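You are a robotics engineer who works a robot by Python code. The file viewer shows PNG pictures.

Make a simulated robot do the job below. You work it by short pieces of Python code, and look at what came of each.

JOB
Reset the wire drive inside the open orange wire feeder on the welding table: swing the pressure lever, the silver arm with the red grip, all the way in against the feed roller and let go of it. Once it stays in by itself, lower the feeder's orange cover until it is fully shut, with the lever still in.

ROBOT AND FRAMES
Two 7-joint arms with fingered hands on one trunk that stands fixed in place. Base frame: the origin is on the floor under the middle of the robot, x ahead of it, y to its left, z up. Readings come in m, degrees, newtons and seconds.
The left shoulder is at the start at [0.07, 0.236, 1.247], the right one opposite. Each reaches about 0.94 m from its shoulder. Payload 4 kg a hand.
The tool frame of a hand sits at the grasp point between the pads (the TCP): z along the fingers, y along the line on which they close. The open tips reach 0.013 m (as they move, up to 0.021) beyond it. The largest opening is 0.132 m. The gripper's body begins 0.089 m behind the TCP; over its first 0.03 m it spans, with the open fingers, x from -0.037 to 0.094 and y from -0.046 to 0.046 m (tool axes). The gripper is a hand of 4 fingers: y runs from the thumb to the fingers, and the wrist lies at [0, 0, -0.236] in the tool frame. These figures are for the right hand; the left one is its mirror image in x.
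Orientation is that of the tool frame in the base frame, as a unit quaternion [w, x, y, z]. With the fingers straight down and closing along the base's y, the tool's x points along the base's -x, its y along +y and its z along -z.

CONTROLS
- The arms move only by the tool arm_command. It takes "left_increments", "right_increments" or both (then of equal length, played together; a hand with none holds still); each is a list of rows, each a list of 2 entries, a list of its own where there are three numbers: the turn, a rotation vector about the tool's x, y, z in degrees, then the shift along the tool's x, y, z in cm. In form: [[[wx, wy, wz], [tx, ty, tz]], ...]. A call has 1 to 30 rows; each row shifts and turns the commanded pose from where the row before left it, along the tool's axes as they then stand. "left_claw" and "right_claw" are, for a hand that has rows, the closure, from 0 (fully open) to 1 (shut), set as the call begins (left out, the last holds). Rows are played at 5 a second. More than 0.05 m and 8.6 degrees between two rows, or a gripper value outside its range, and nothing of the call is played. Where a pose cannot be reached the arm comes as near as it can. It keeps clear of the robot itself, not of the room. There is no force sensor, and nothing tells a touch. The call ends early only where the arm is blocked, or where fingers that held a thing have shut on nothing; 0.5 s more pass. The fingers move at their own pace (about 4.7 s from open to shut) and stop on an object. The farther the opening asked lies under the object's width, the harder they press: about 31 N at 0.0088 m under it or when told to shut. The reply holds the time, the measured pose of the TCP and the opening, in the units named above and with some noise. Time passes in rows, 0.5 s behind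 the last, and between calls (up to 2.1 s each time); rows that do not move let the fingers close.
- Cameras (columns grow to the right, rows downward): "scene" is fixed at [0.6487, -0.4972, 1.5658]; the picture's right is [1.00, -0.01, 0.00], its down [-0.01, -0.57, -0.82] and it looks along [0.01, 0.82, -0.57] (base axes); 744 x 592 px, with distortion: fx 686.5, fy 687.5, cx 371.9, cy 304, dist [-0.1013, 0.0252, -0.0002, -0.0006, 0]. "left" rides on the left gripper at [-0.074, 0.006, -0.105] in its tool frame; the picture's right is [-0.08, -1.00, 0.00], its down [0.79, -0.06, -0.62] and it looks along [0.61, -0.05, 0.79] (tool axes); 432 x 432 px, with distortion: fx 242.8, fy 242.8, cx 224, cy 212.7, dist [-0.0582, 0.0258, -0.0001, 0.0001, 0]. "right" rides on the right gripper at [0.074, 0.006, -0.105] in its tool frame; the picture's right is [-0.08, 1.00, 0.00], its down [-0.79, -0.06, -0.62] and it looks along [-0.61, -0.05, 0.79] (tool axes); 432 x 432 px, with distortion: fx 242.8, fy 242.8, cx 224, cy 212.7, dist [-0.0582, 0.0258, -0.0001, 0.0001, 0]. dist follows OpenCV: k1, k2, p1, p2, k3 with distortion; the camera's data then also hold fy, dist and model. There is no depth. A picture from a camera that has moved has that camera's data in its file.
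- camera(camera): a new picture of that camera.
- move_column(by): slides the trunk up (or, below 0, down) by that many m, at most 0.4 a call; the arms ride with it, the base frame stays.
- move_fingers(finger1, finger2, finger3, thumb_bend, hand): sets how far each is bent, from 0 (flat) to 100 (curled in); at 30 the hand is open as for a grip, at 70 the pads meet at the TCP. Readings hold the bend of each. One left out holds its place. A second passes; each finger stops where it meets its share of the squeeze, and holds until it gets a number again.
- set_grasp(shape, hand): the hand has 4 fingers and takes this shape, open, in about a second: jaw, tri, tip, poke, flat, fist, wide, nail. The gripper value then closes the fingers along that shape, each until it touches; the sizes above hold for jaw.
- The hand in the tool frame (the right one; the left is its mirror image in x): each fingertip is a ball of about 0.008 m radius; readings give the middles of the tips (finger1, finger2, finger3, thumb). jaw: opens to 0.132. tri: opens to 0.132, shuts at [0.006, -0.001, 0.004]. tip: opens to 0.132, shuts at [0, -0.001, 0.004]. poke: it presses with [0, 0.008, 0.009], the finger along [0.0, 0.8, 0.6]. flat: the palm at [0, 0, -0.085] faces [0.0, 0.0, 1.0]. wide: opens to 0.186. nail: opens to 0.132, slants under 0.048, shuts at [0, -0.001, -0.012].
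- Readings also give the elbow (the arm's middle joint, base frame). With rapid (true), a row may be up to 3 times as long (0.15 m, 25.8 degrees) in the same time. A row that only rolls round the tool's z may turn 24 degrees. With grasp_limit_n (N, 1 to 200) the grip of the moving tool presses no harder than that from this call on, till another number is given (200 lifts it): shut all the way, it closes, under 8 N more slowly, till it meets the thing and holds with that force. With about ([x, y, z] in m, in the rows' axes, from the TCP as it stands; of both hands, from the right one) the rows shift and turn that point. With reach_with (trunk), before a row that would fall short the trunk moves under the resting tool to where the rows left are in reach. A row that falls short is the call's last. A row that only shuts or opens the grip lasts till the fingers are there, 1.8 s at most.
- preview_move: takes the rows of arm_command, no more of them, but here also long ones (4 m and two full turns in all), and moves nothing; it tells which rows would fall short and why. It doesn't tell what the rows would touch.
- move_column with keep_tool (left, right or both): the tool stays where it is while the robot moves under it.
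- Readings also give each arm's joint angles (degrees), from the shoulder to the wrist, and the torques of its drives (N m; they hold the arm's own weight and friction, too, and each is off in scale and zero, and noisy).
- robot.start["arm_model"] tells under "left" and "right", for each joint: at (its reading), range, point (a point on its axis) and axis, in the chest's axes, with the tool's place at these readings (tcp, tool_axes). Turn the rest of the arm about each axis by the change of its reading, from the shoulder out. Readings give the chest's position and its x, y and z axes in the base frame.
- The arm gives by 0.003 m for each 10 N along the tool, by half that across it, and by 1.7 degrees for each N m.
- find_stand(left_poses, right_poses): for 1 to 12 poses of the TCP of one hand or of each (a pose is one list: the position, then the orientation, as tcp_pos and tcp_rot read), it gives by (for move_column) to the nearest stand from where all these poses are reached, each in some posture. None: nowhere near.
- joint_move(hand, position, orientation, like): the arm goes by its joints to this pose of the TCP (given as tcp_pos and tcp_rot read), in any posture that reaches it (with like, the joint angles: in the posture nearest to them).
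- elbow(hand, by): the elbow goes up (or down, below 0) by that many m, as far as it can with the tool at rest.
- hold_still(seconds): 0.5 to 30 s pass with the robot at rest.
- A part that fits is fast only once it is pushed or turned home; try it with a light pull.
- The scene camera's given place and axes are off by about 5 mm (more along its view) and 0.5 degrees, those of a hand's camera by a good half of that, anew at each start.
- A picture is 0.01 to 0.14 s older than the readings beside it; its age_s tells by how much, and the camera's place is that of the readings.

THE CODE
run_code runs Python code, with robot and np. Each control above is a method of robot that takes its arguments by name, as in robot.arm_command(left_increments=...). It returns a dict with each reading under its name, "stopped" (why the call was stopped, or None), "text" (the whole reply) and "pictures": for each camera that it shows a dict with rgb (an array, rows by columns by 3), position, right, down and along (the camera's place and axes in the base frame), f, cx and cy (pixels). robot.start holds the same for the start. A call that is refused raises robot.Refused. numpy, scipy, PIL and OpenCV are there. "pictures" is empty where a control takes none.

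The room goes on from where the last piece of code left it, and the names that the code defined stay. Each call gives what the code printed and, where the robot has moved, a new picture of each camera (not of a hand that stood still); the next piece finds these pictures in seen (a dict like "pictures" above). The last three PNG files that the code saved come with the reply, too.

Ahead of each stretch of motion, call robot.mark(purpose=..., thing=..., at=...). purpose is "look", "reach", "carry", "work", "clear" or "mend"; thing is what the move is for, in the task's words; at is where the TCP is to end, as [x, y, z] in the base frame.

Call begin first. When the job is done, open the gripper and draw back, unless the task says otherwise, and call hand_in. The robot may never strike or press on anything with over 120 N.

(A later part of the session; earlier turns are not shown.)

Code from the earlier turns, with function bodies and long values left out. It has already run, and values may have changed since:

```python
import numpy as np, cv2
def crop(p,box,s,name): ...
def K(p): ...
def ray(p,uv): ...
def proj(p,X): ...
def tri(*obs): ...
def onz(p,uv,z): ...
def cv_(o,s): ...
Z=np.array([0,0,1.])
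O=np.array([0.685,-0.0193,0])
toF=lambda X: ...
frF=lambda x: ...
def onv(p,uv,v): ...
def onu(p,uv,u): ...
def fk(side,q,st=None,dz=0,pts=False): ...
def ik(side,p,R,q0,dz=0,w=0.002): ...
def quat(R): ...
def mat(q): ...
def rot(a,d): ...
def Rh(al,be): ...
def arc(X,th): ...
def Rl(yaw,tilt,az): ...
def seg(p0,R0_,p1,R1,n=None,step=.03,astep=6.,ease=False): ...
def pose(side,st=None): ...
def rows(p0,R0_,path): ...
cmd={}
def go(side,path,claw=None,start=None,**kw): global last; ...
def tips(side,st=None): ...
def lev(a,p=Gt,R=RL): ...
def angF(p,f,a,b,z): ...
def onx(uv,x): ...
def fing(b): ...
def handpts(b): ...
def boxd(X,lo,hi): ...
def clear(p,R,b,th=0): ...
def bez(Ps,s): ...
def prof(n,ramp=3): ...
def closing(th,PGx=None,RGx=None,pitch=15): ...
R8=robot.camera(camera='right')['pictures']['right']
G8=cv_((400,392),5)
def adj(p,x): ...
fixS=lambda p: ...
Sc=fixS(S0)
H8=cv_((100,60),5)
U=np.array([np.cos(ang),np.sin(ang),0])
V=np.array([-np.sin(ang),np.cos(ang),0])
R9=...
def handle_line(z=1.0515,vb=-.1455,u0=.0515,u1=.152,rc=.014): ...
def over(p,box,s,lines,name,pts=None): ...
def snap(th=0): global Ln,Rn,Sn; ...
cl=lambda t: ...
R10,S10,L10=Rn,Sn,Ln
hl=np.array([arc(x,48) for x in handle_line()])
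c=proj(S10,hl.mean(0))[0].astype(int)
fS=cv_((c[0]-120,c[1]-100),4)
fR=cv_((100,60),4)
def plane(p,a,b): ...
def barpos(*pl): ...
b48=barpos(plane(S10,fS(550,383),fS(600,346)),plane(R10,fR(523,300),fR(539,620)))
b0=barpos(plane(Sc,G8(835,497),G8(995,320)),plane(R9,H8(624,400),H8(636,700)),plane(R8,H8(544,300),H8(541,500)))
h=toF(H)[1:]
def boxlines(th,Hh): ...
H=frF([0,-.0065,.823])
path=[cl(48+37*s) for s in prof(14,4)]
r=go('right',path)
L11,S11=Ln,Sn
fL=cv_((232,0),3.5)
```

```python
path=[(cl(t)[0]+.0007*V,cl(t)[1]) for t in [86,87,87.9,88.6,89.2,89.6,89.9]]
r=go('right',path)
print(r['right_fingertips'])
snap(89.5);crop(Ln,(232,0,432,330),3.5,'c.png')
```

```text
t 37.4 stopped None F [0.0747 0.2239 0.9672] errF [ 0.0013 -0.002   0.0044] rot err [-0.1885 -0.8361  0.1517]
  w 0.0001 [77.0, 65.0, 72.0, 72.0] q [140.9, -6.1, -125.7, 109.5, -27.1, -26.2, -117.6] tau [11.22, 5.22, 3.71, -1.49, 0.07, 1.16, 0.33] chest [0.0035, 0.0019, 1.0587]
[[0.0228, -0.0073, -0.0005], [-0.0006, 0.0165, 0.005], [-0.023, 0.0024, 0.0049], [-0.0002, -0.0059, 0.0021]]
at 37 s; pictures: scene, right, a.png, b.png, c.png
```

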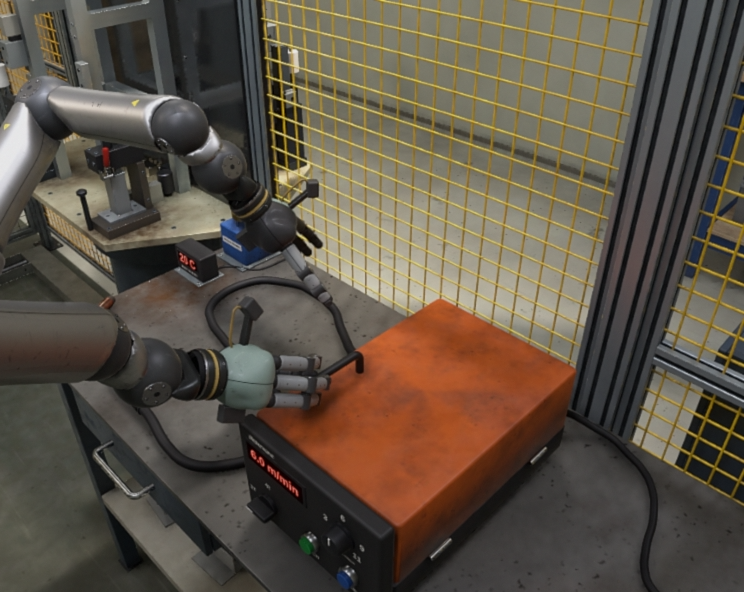

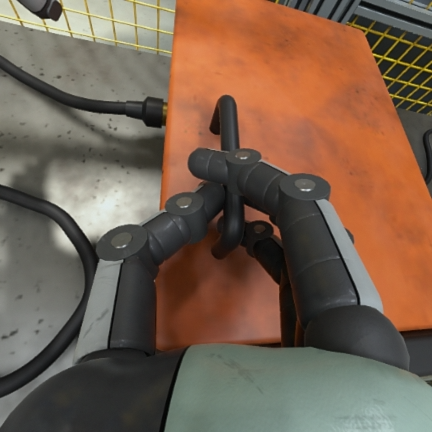

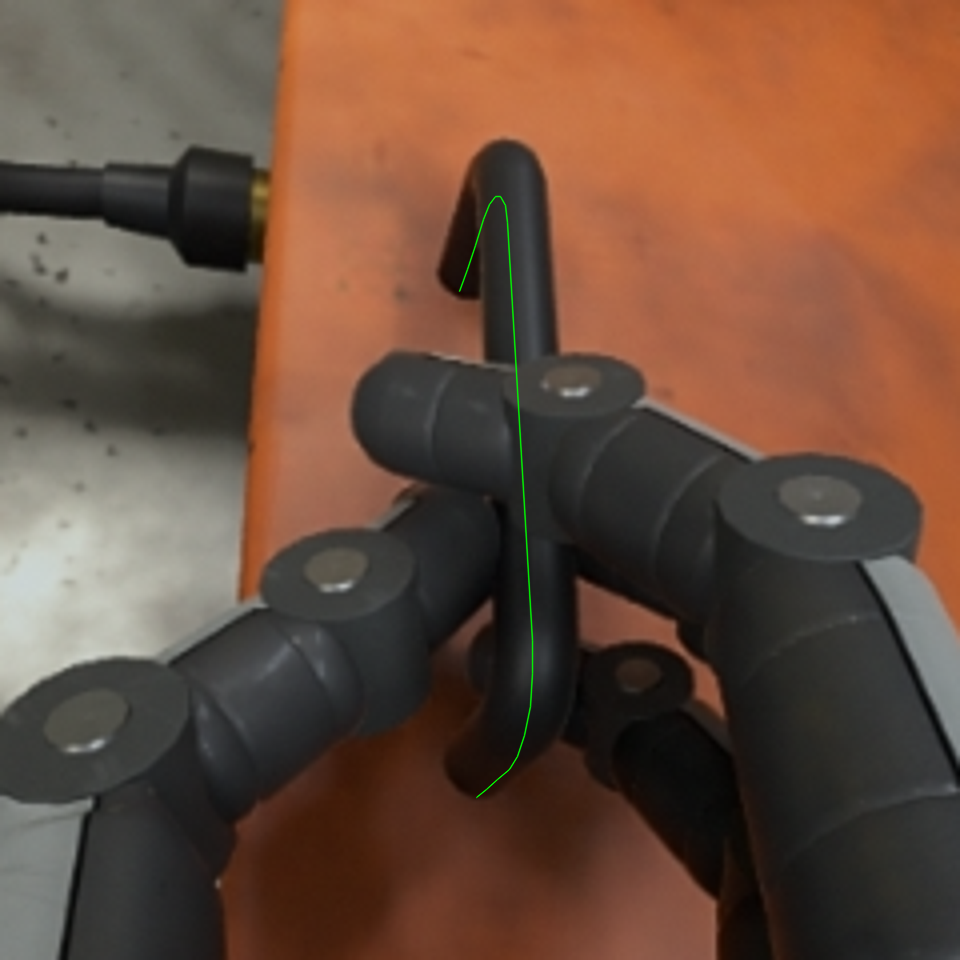

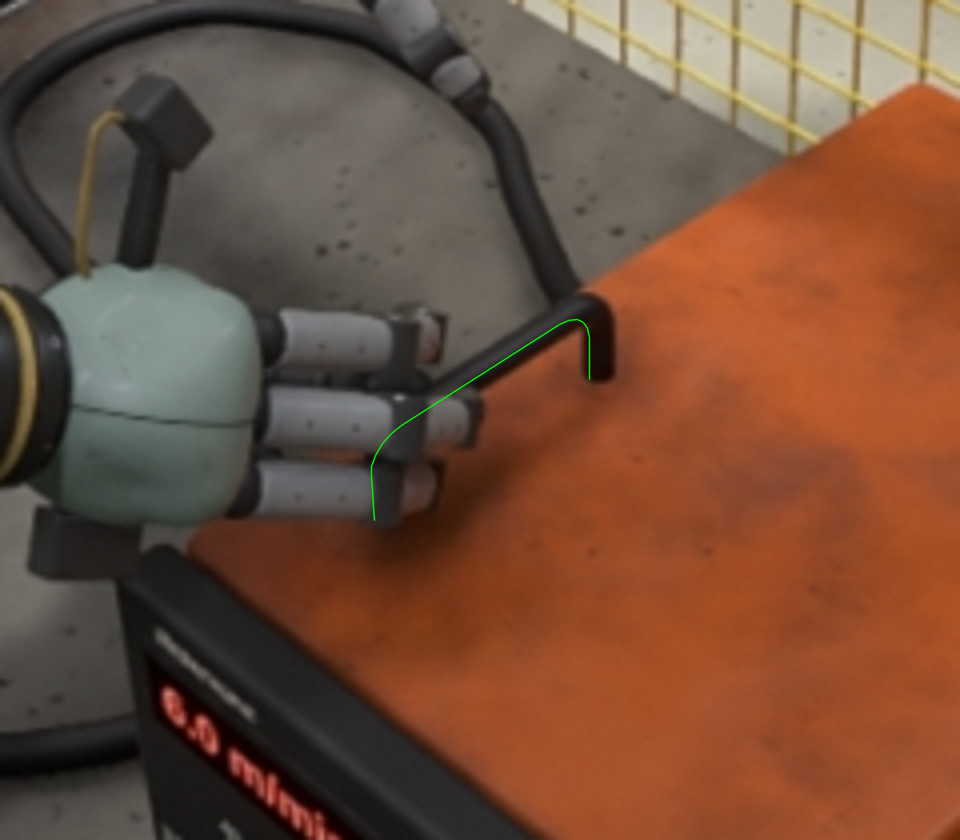

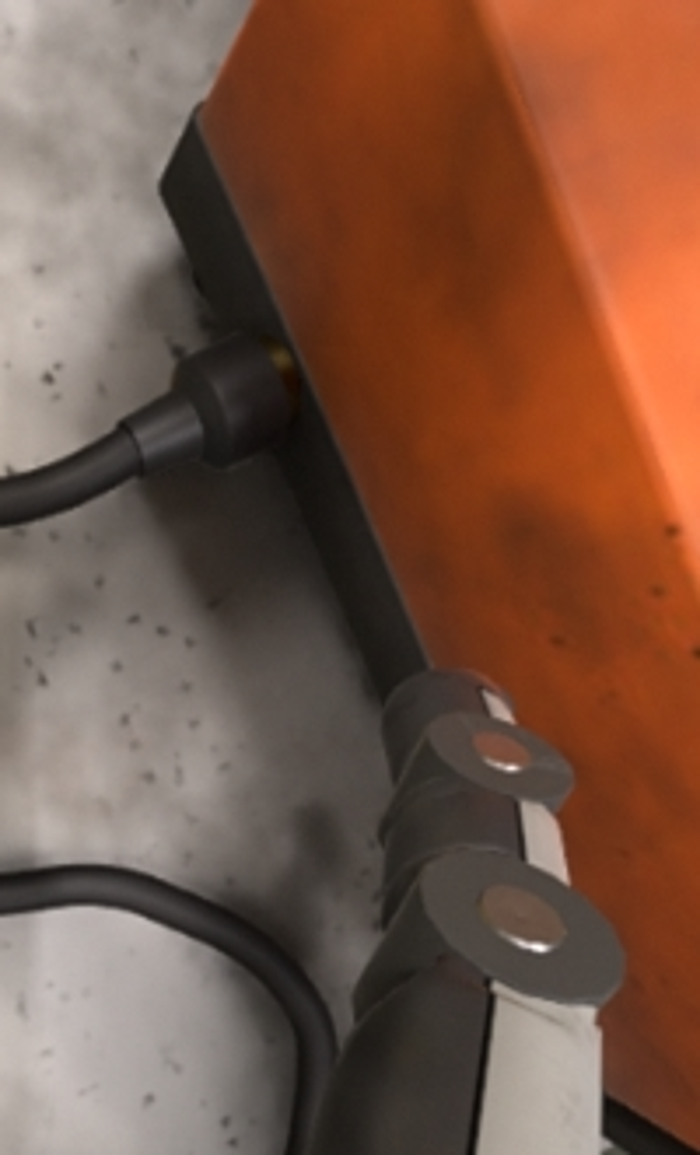

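```python
L12,S12=Ln,Sn
pc,Rc=cmd['right']
end=frF([-.03,.17,1.09])
robot.mark(purpose='clear',thing="feeder's orange cover",at=end.round(3).tolist())
p1=pc+.0035*Z-.0015*V
CP=[p1,p1+.05*Z-.03*U,end]
back=[(bez(CP,s),Rc) for s in prof(9)]
t=robot.preview_move(right_increments=rows(pc,Rc,[(p1,Rc)]+back))['text'];print(t)
r=go('right',[(p1,Rc)]*5,claw=.66)
print(r['right_fingertips'])
if t.startswith('every') and max(r['right_bend'])<63:
    r=go('right',back,claw=0.)
Ln=robot.camera(camera='left')['pictures']['left'];Sn=fixS(robot.camera(camera='scene')['pictures']['scene'])
crop(Ln,(232,0,432,330),3.5,'c.png');crop(Sn,(220,260,700,592),2.5,'b.png')
```

```text
every row is in reach
right fingertips at the last pose, as now bent (base frame): [[0.542, 0.096, 1.107], [0.559, 0.07, 1.093], [0.545, 0.066, 1.07], [0.541, 0.084, 1.087]]
t 38.8 stopped None F [0.0733 0.2249 0.9665] errF [-0.0001  0.0005  0.0002] rot err [ 0.1312 -0.0873  0.0118]
  w 0.0394 [59.0, 53.0, 58.0, 59.0] q [141.1, -5.9, -125.5, 109.6, -27.4, -25.1, -117.4] tau [14.24, 7.6, 4.77, -6.46, 0.17, -0.72, 0.18] chest [0.0037, 0.0017, 1.0586]
[[0.0225, 0.0263, 0.0045], [-0.0009, 0.035, 0.0052], [-0.023, 0.0285, 0.0049], [0.0002, -0.0286, 0.0039]]
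t 41.1 stopped None F [-0.0299  0.1701  1.0883] errF [ 0.0001  0.0001 -0.0017] rot err [ 0.1312 -0.0873  0.0118]
  w 0.1315 [30.0, 30.0, 30.0, 31.0] q [151.0, 20.9, -116.5, 122.9, -36.1, -12.7, -125.8] tau [12.51, 2.05, 6.05, -6.99, 0.42, -0.64, 0.18] chest [0.0036, 0.0015, 1.057]
at 41 s; pictures: scene, right, c.png, b.png
```

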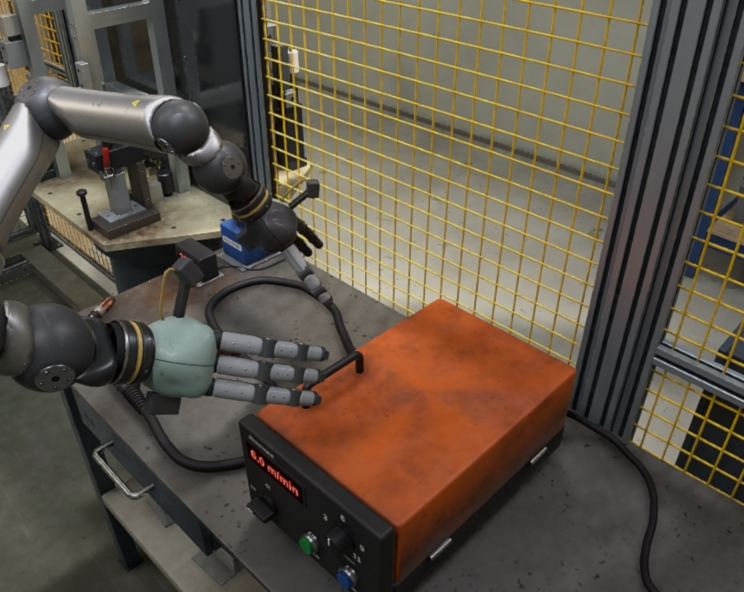

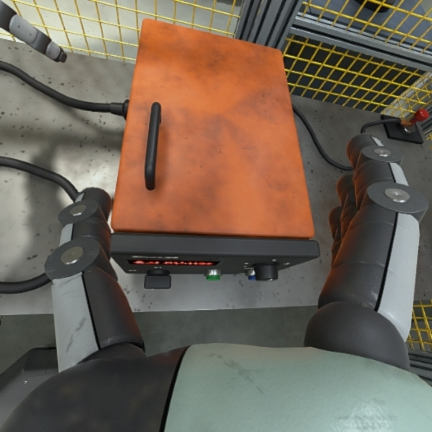

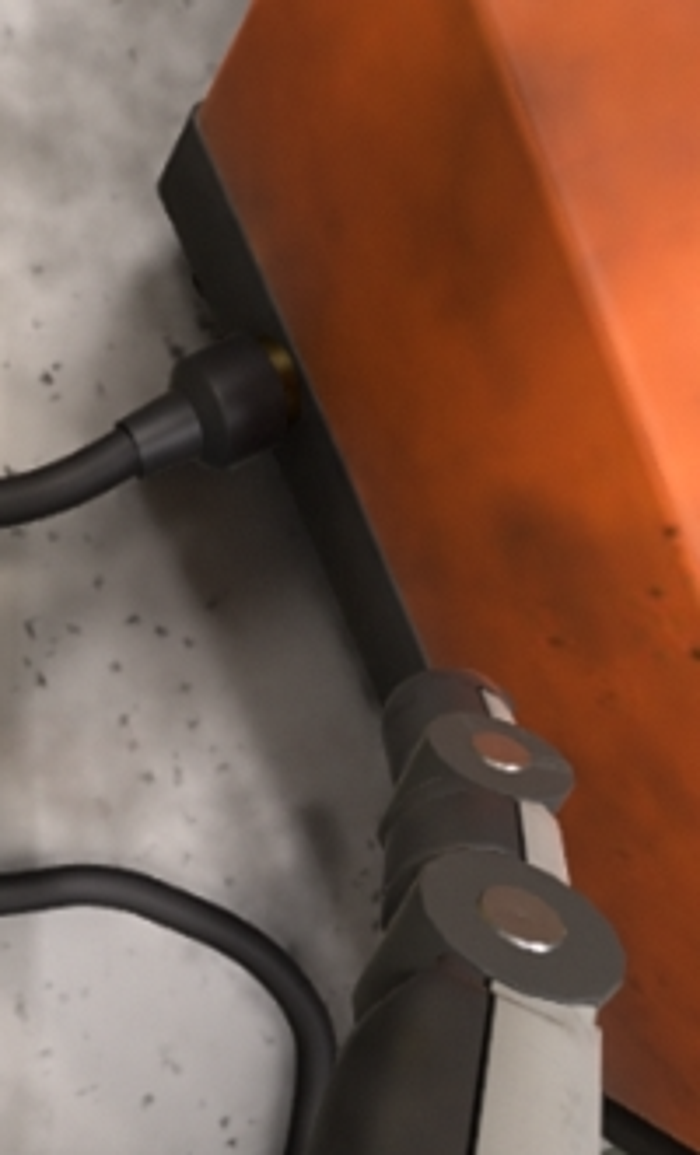

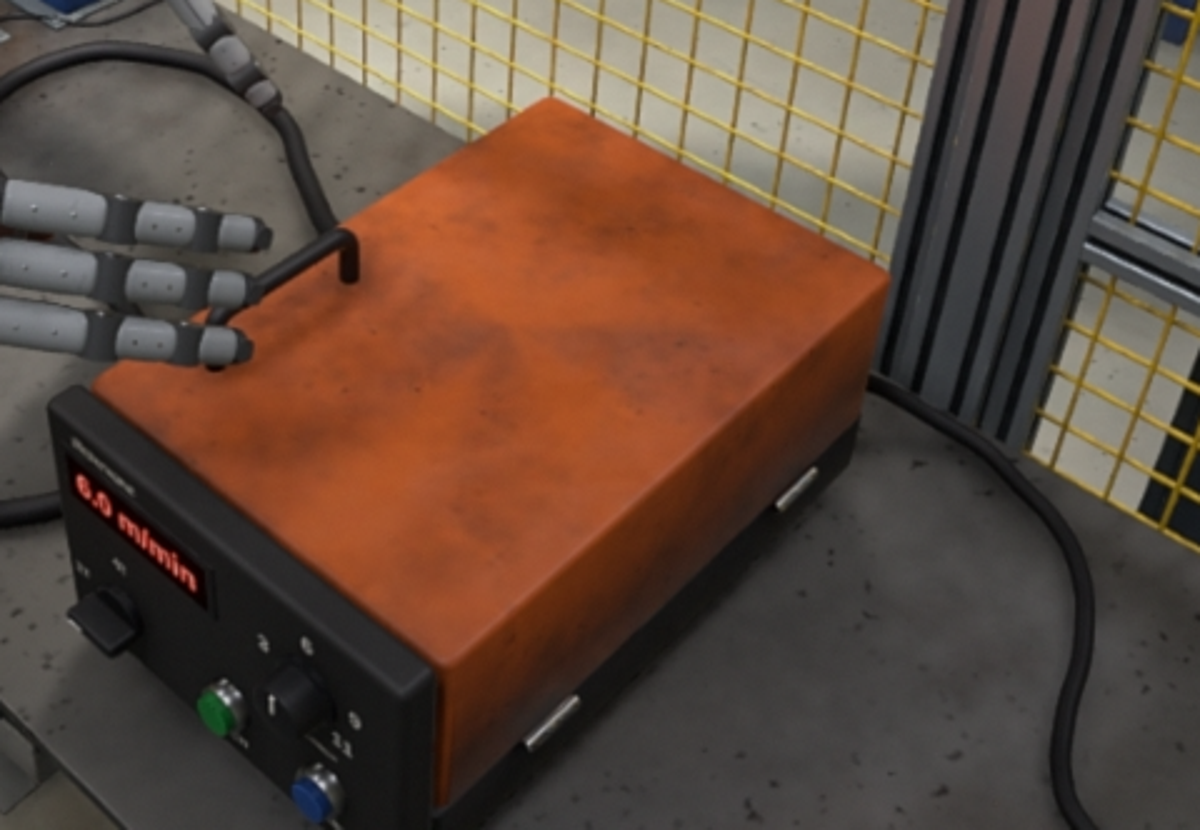

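Request:
hand_in()

```text
Handed in.
```

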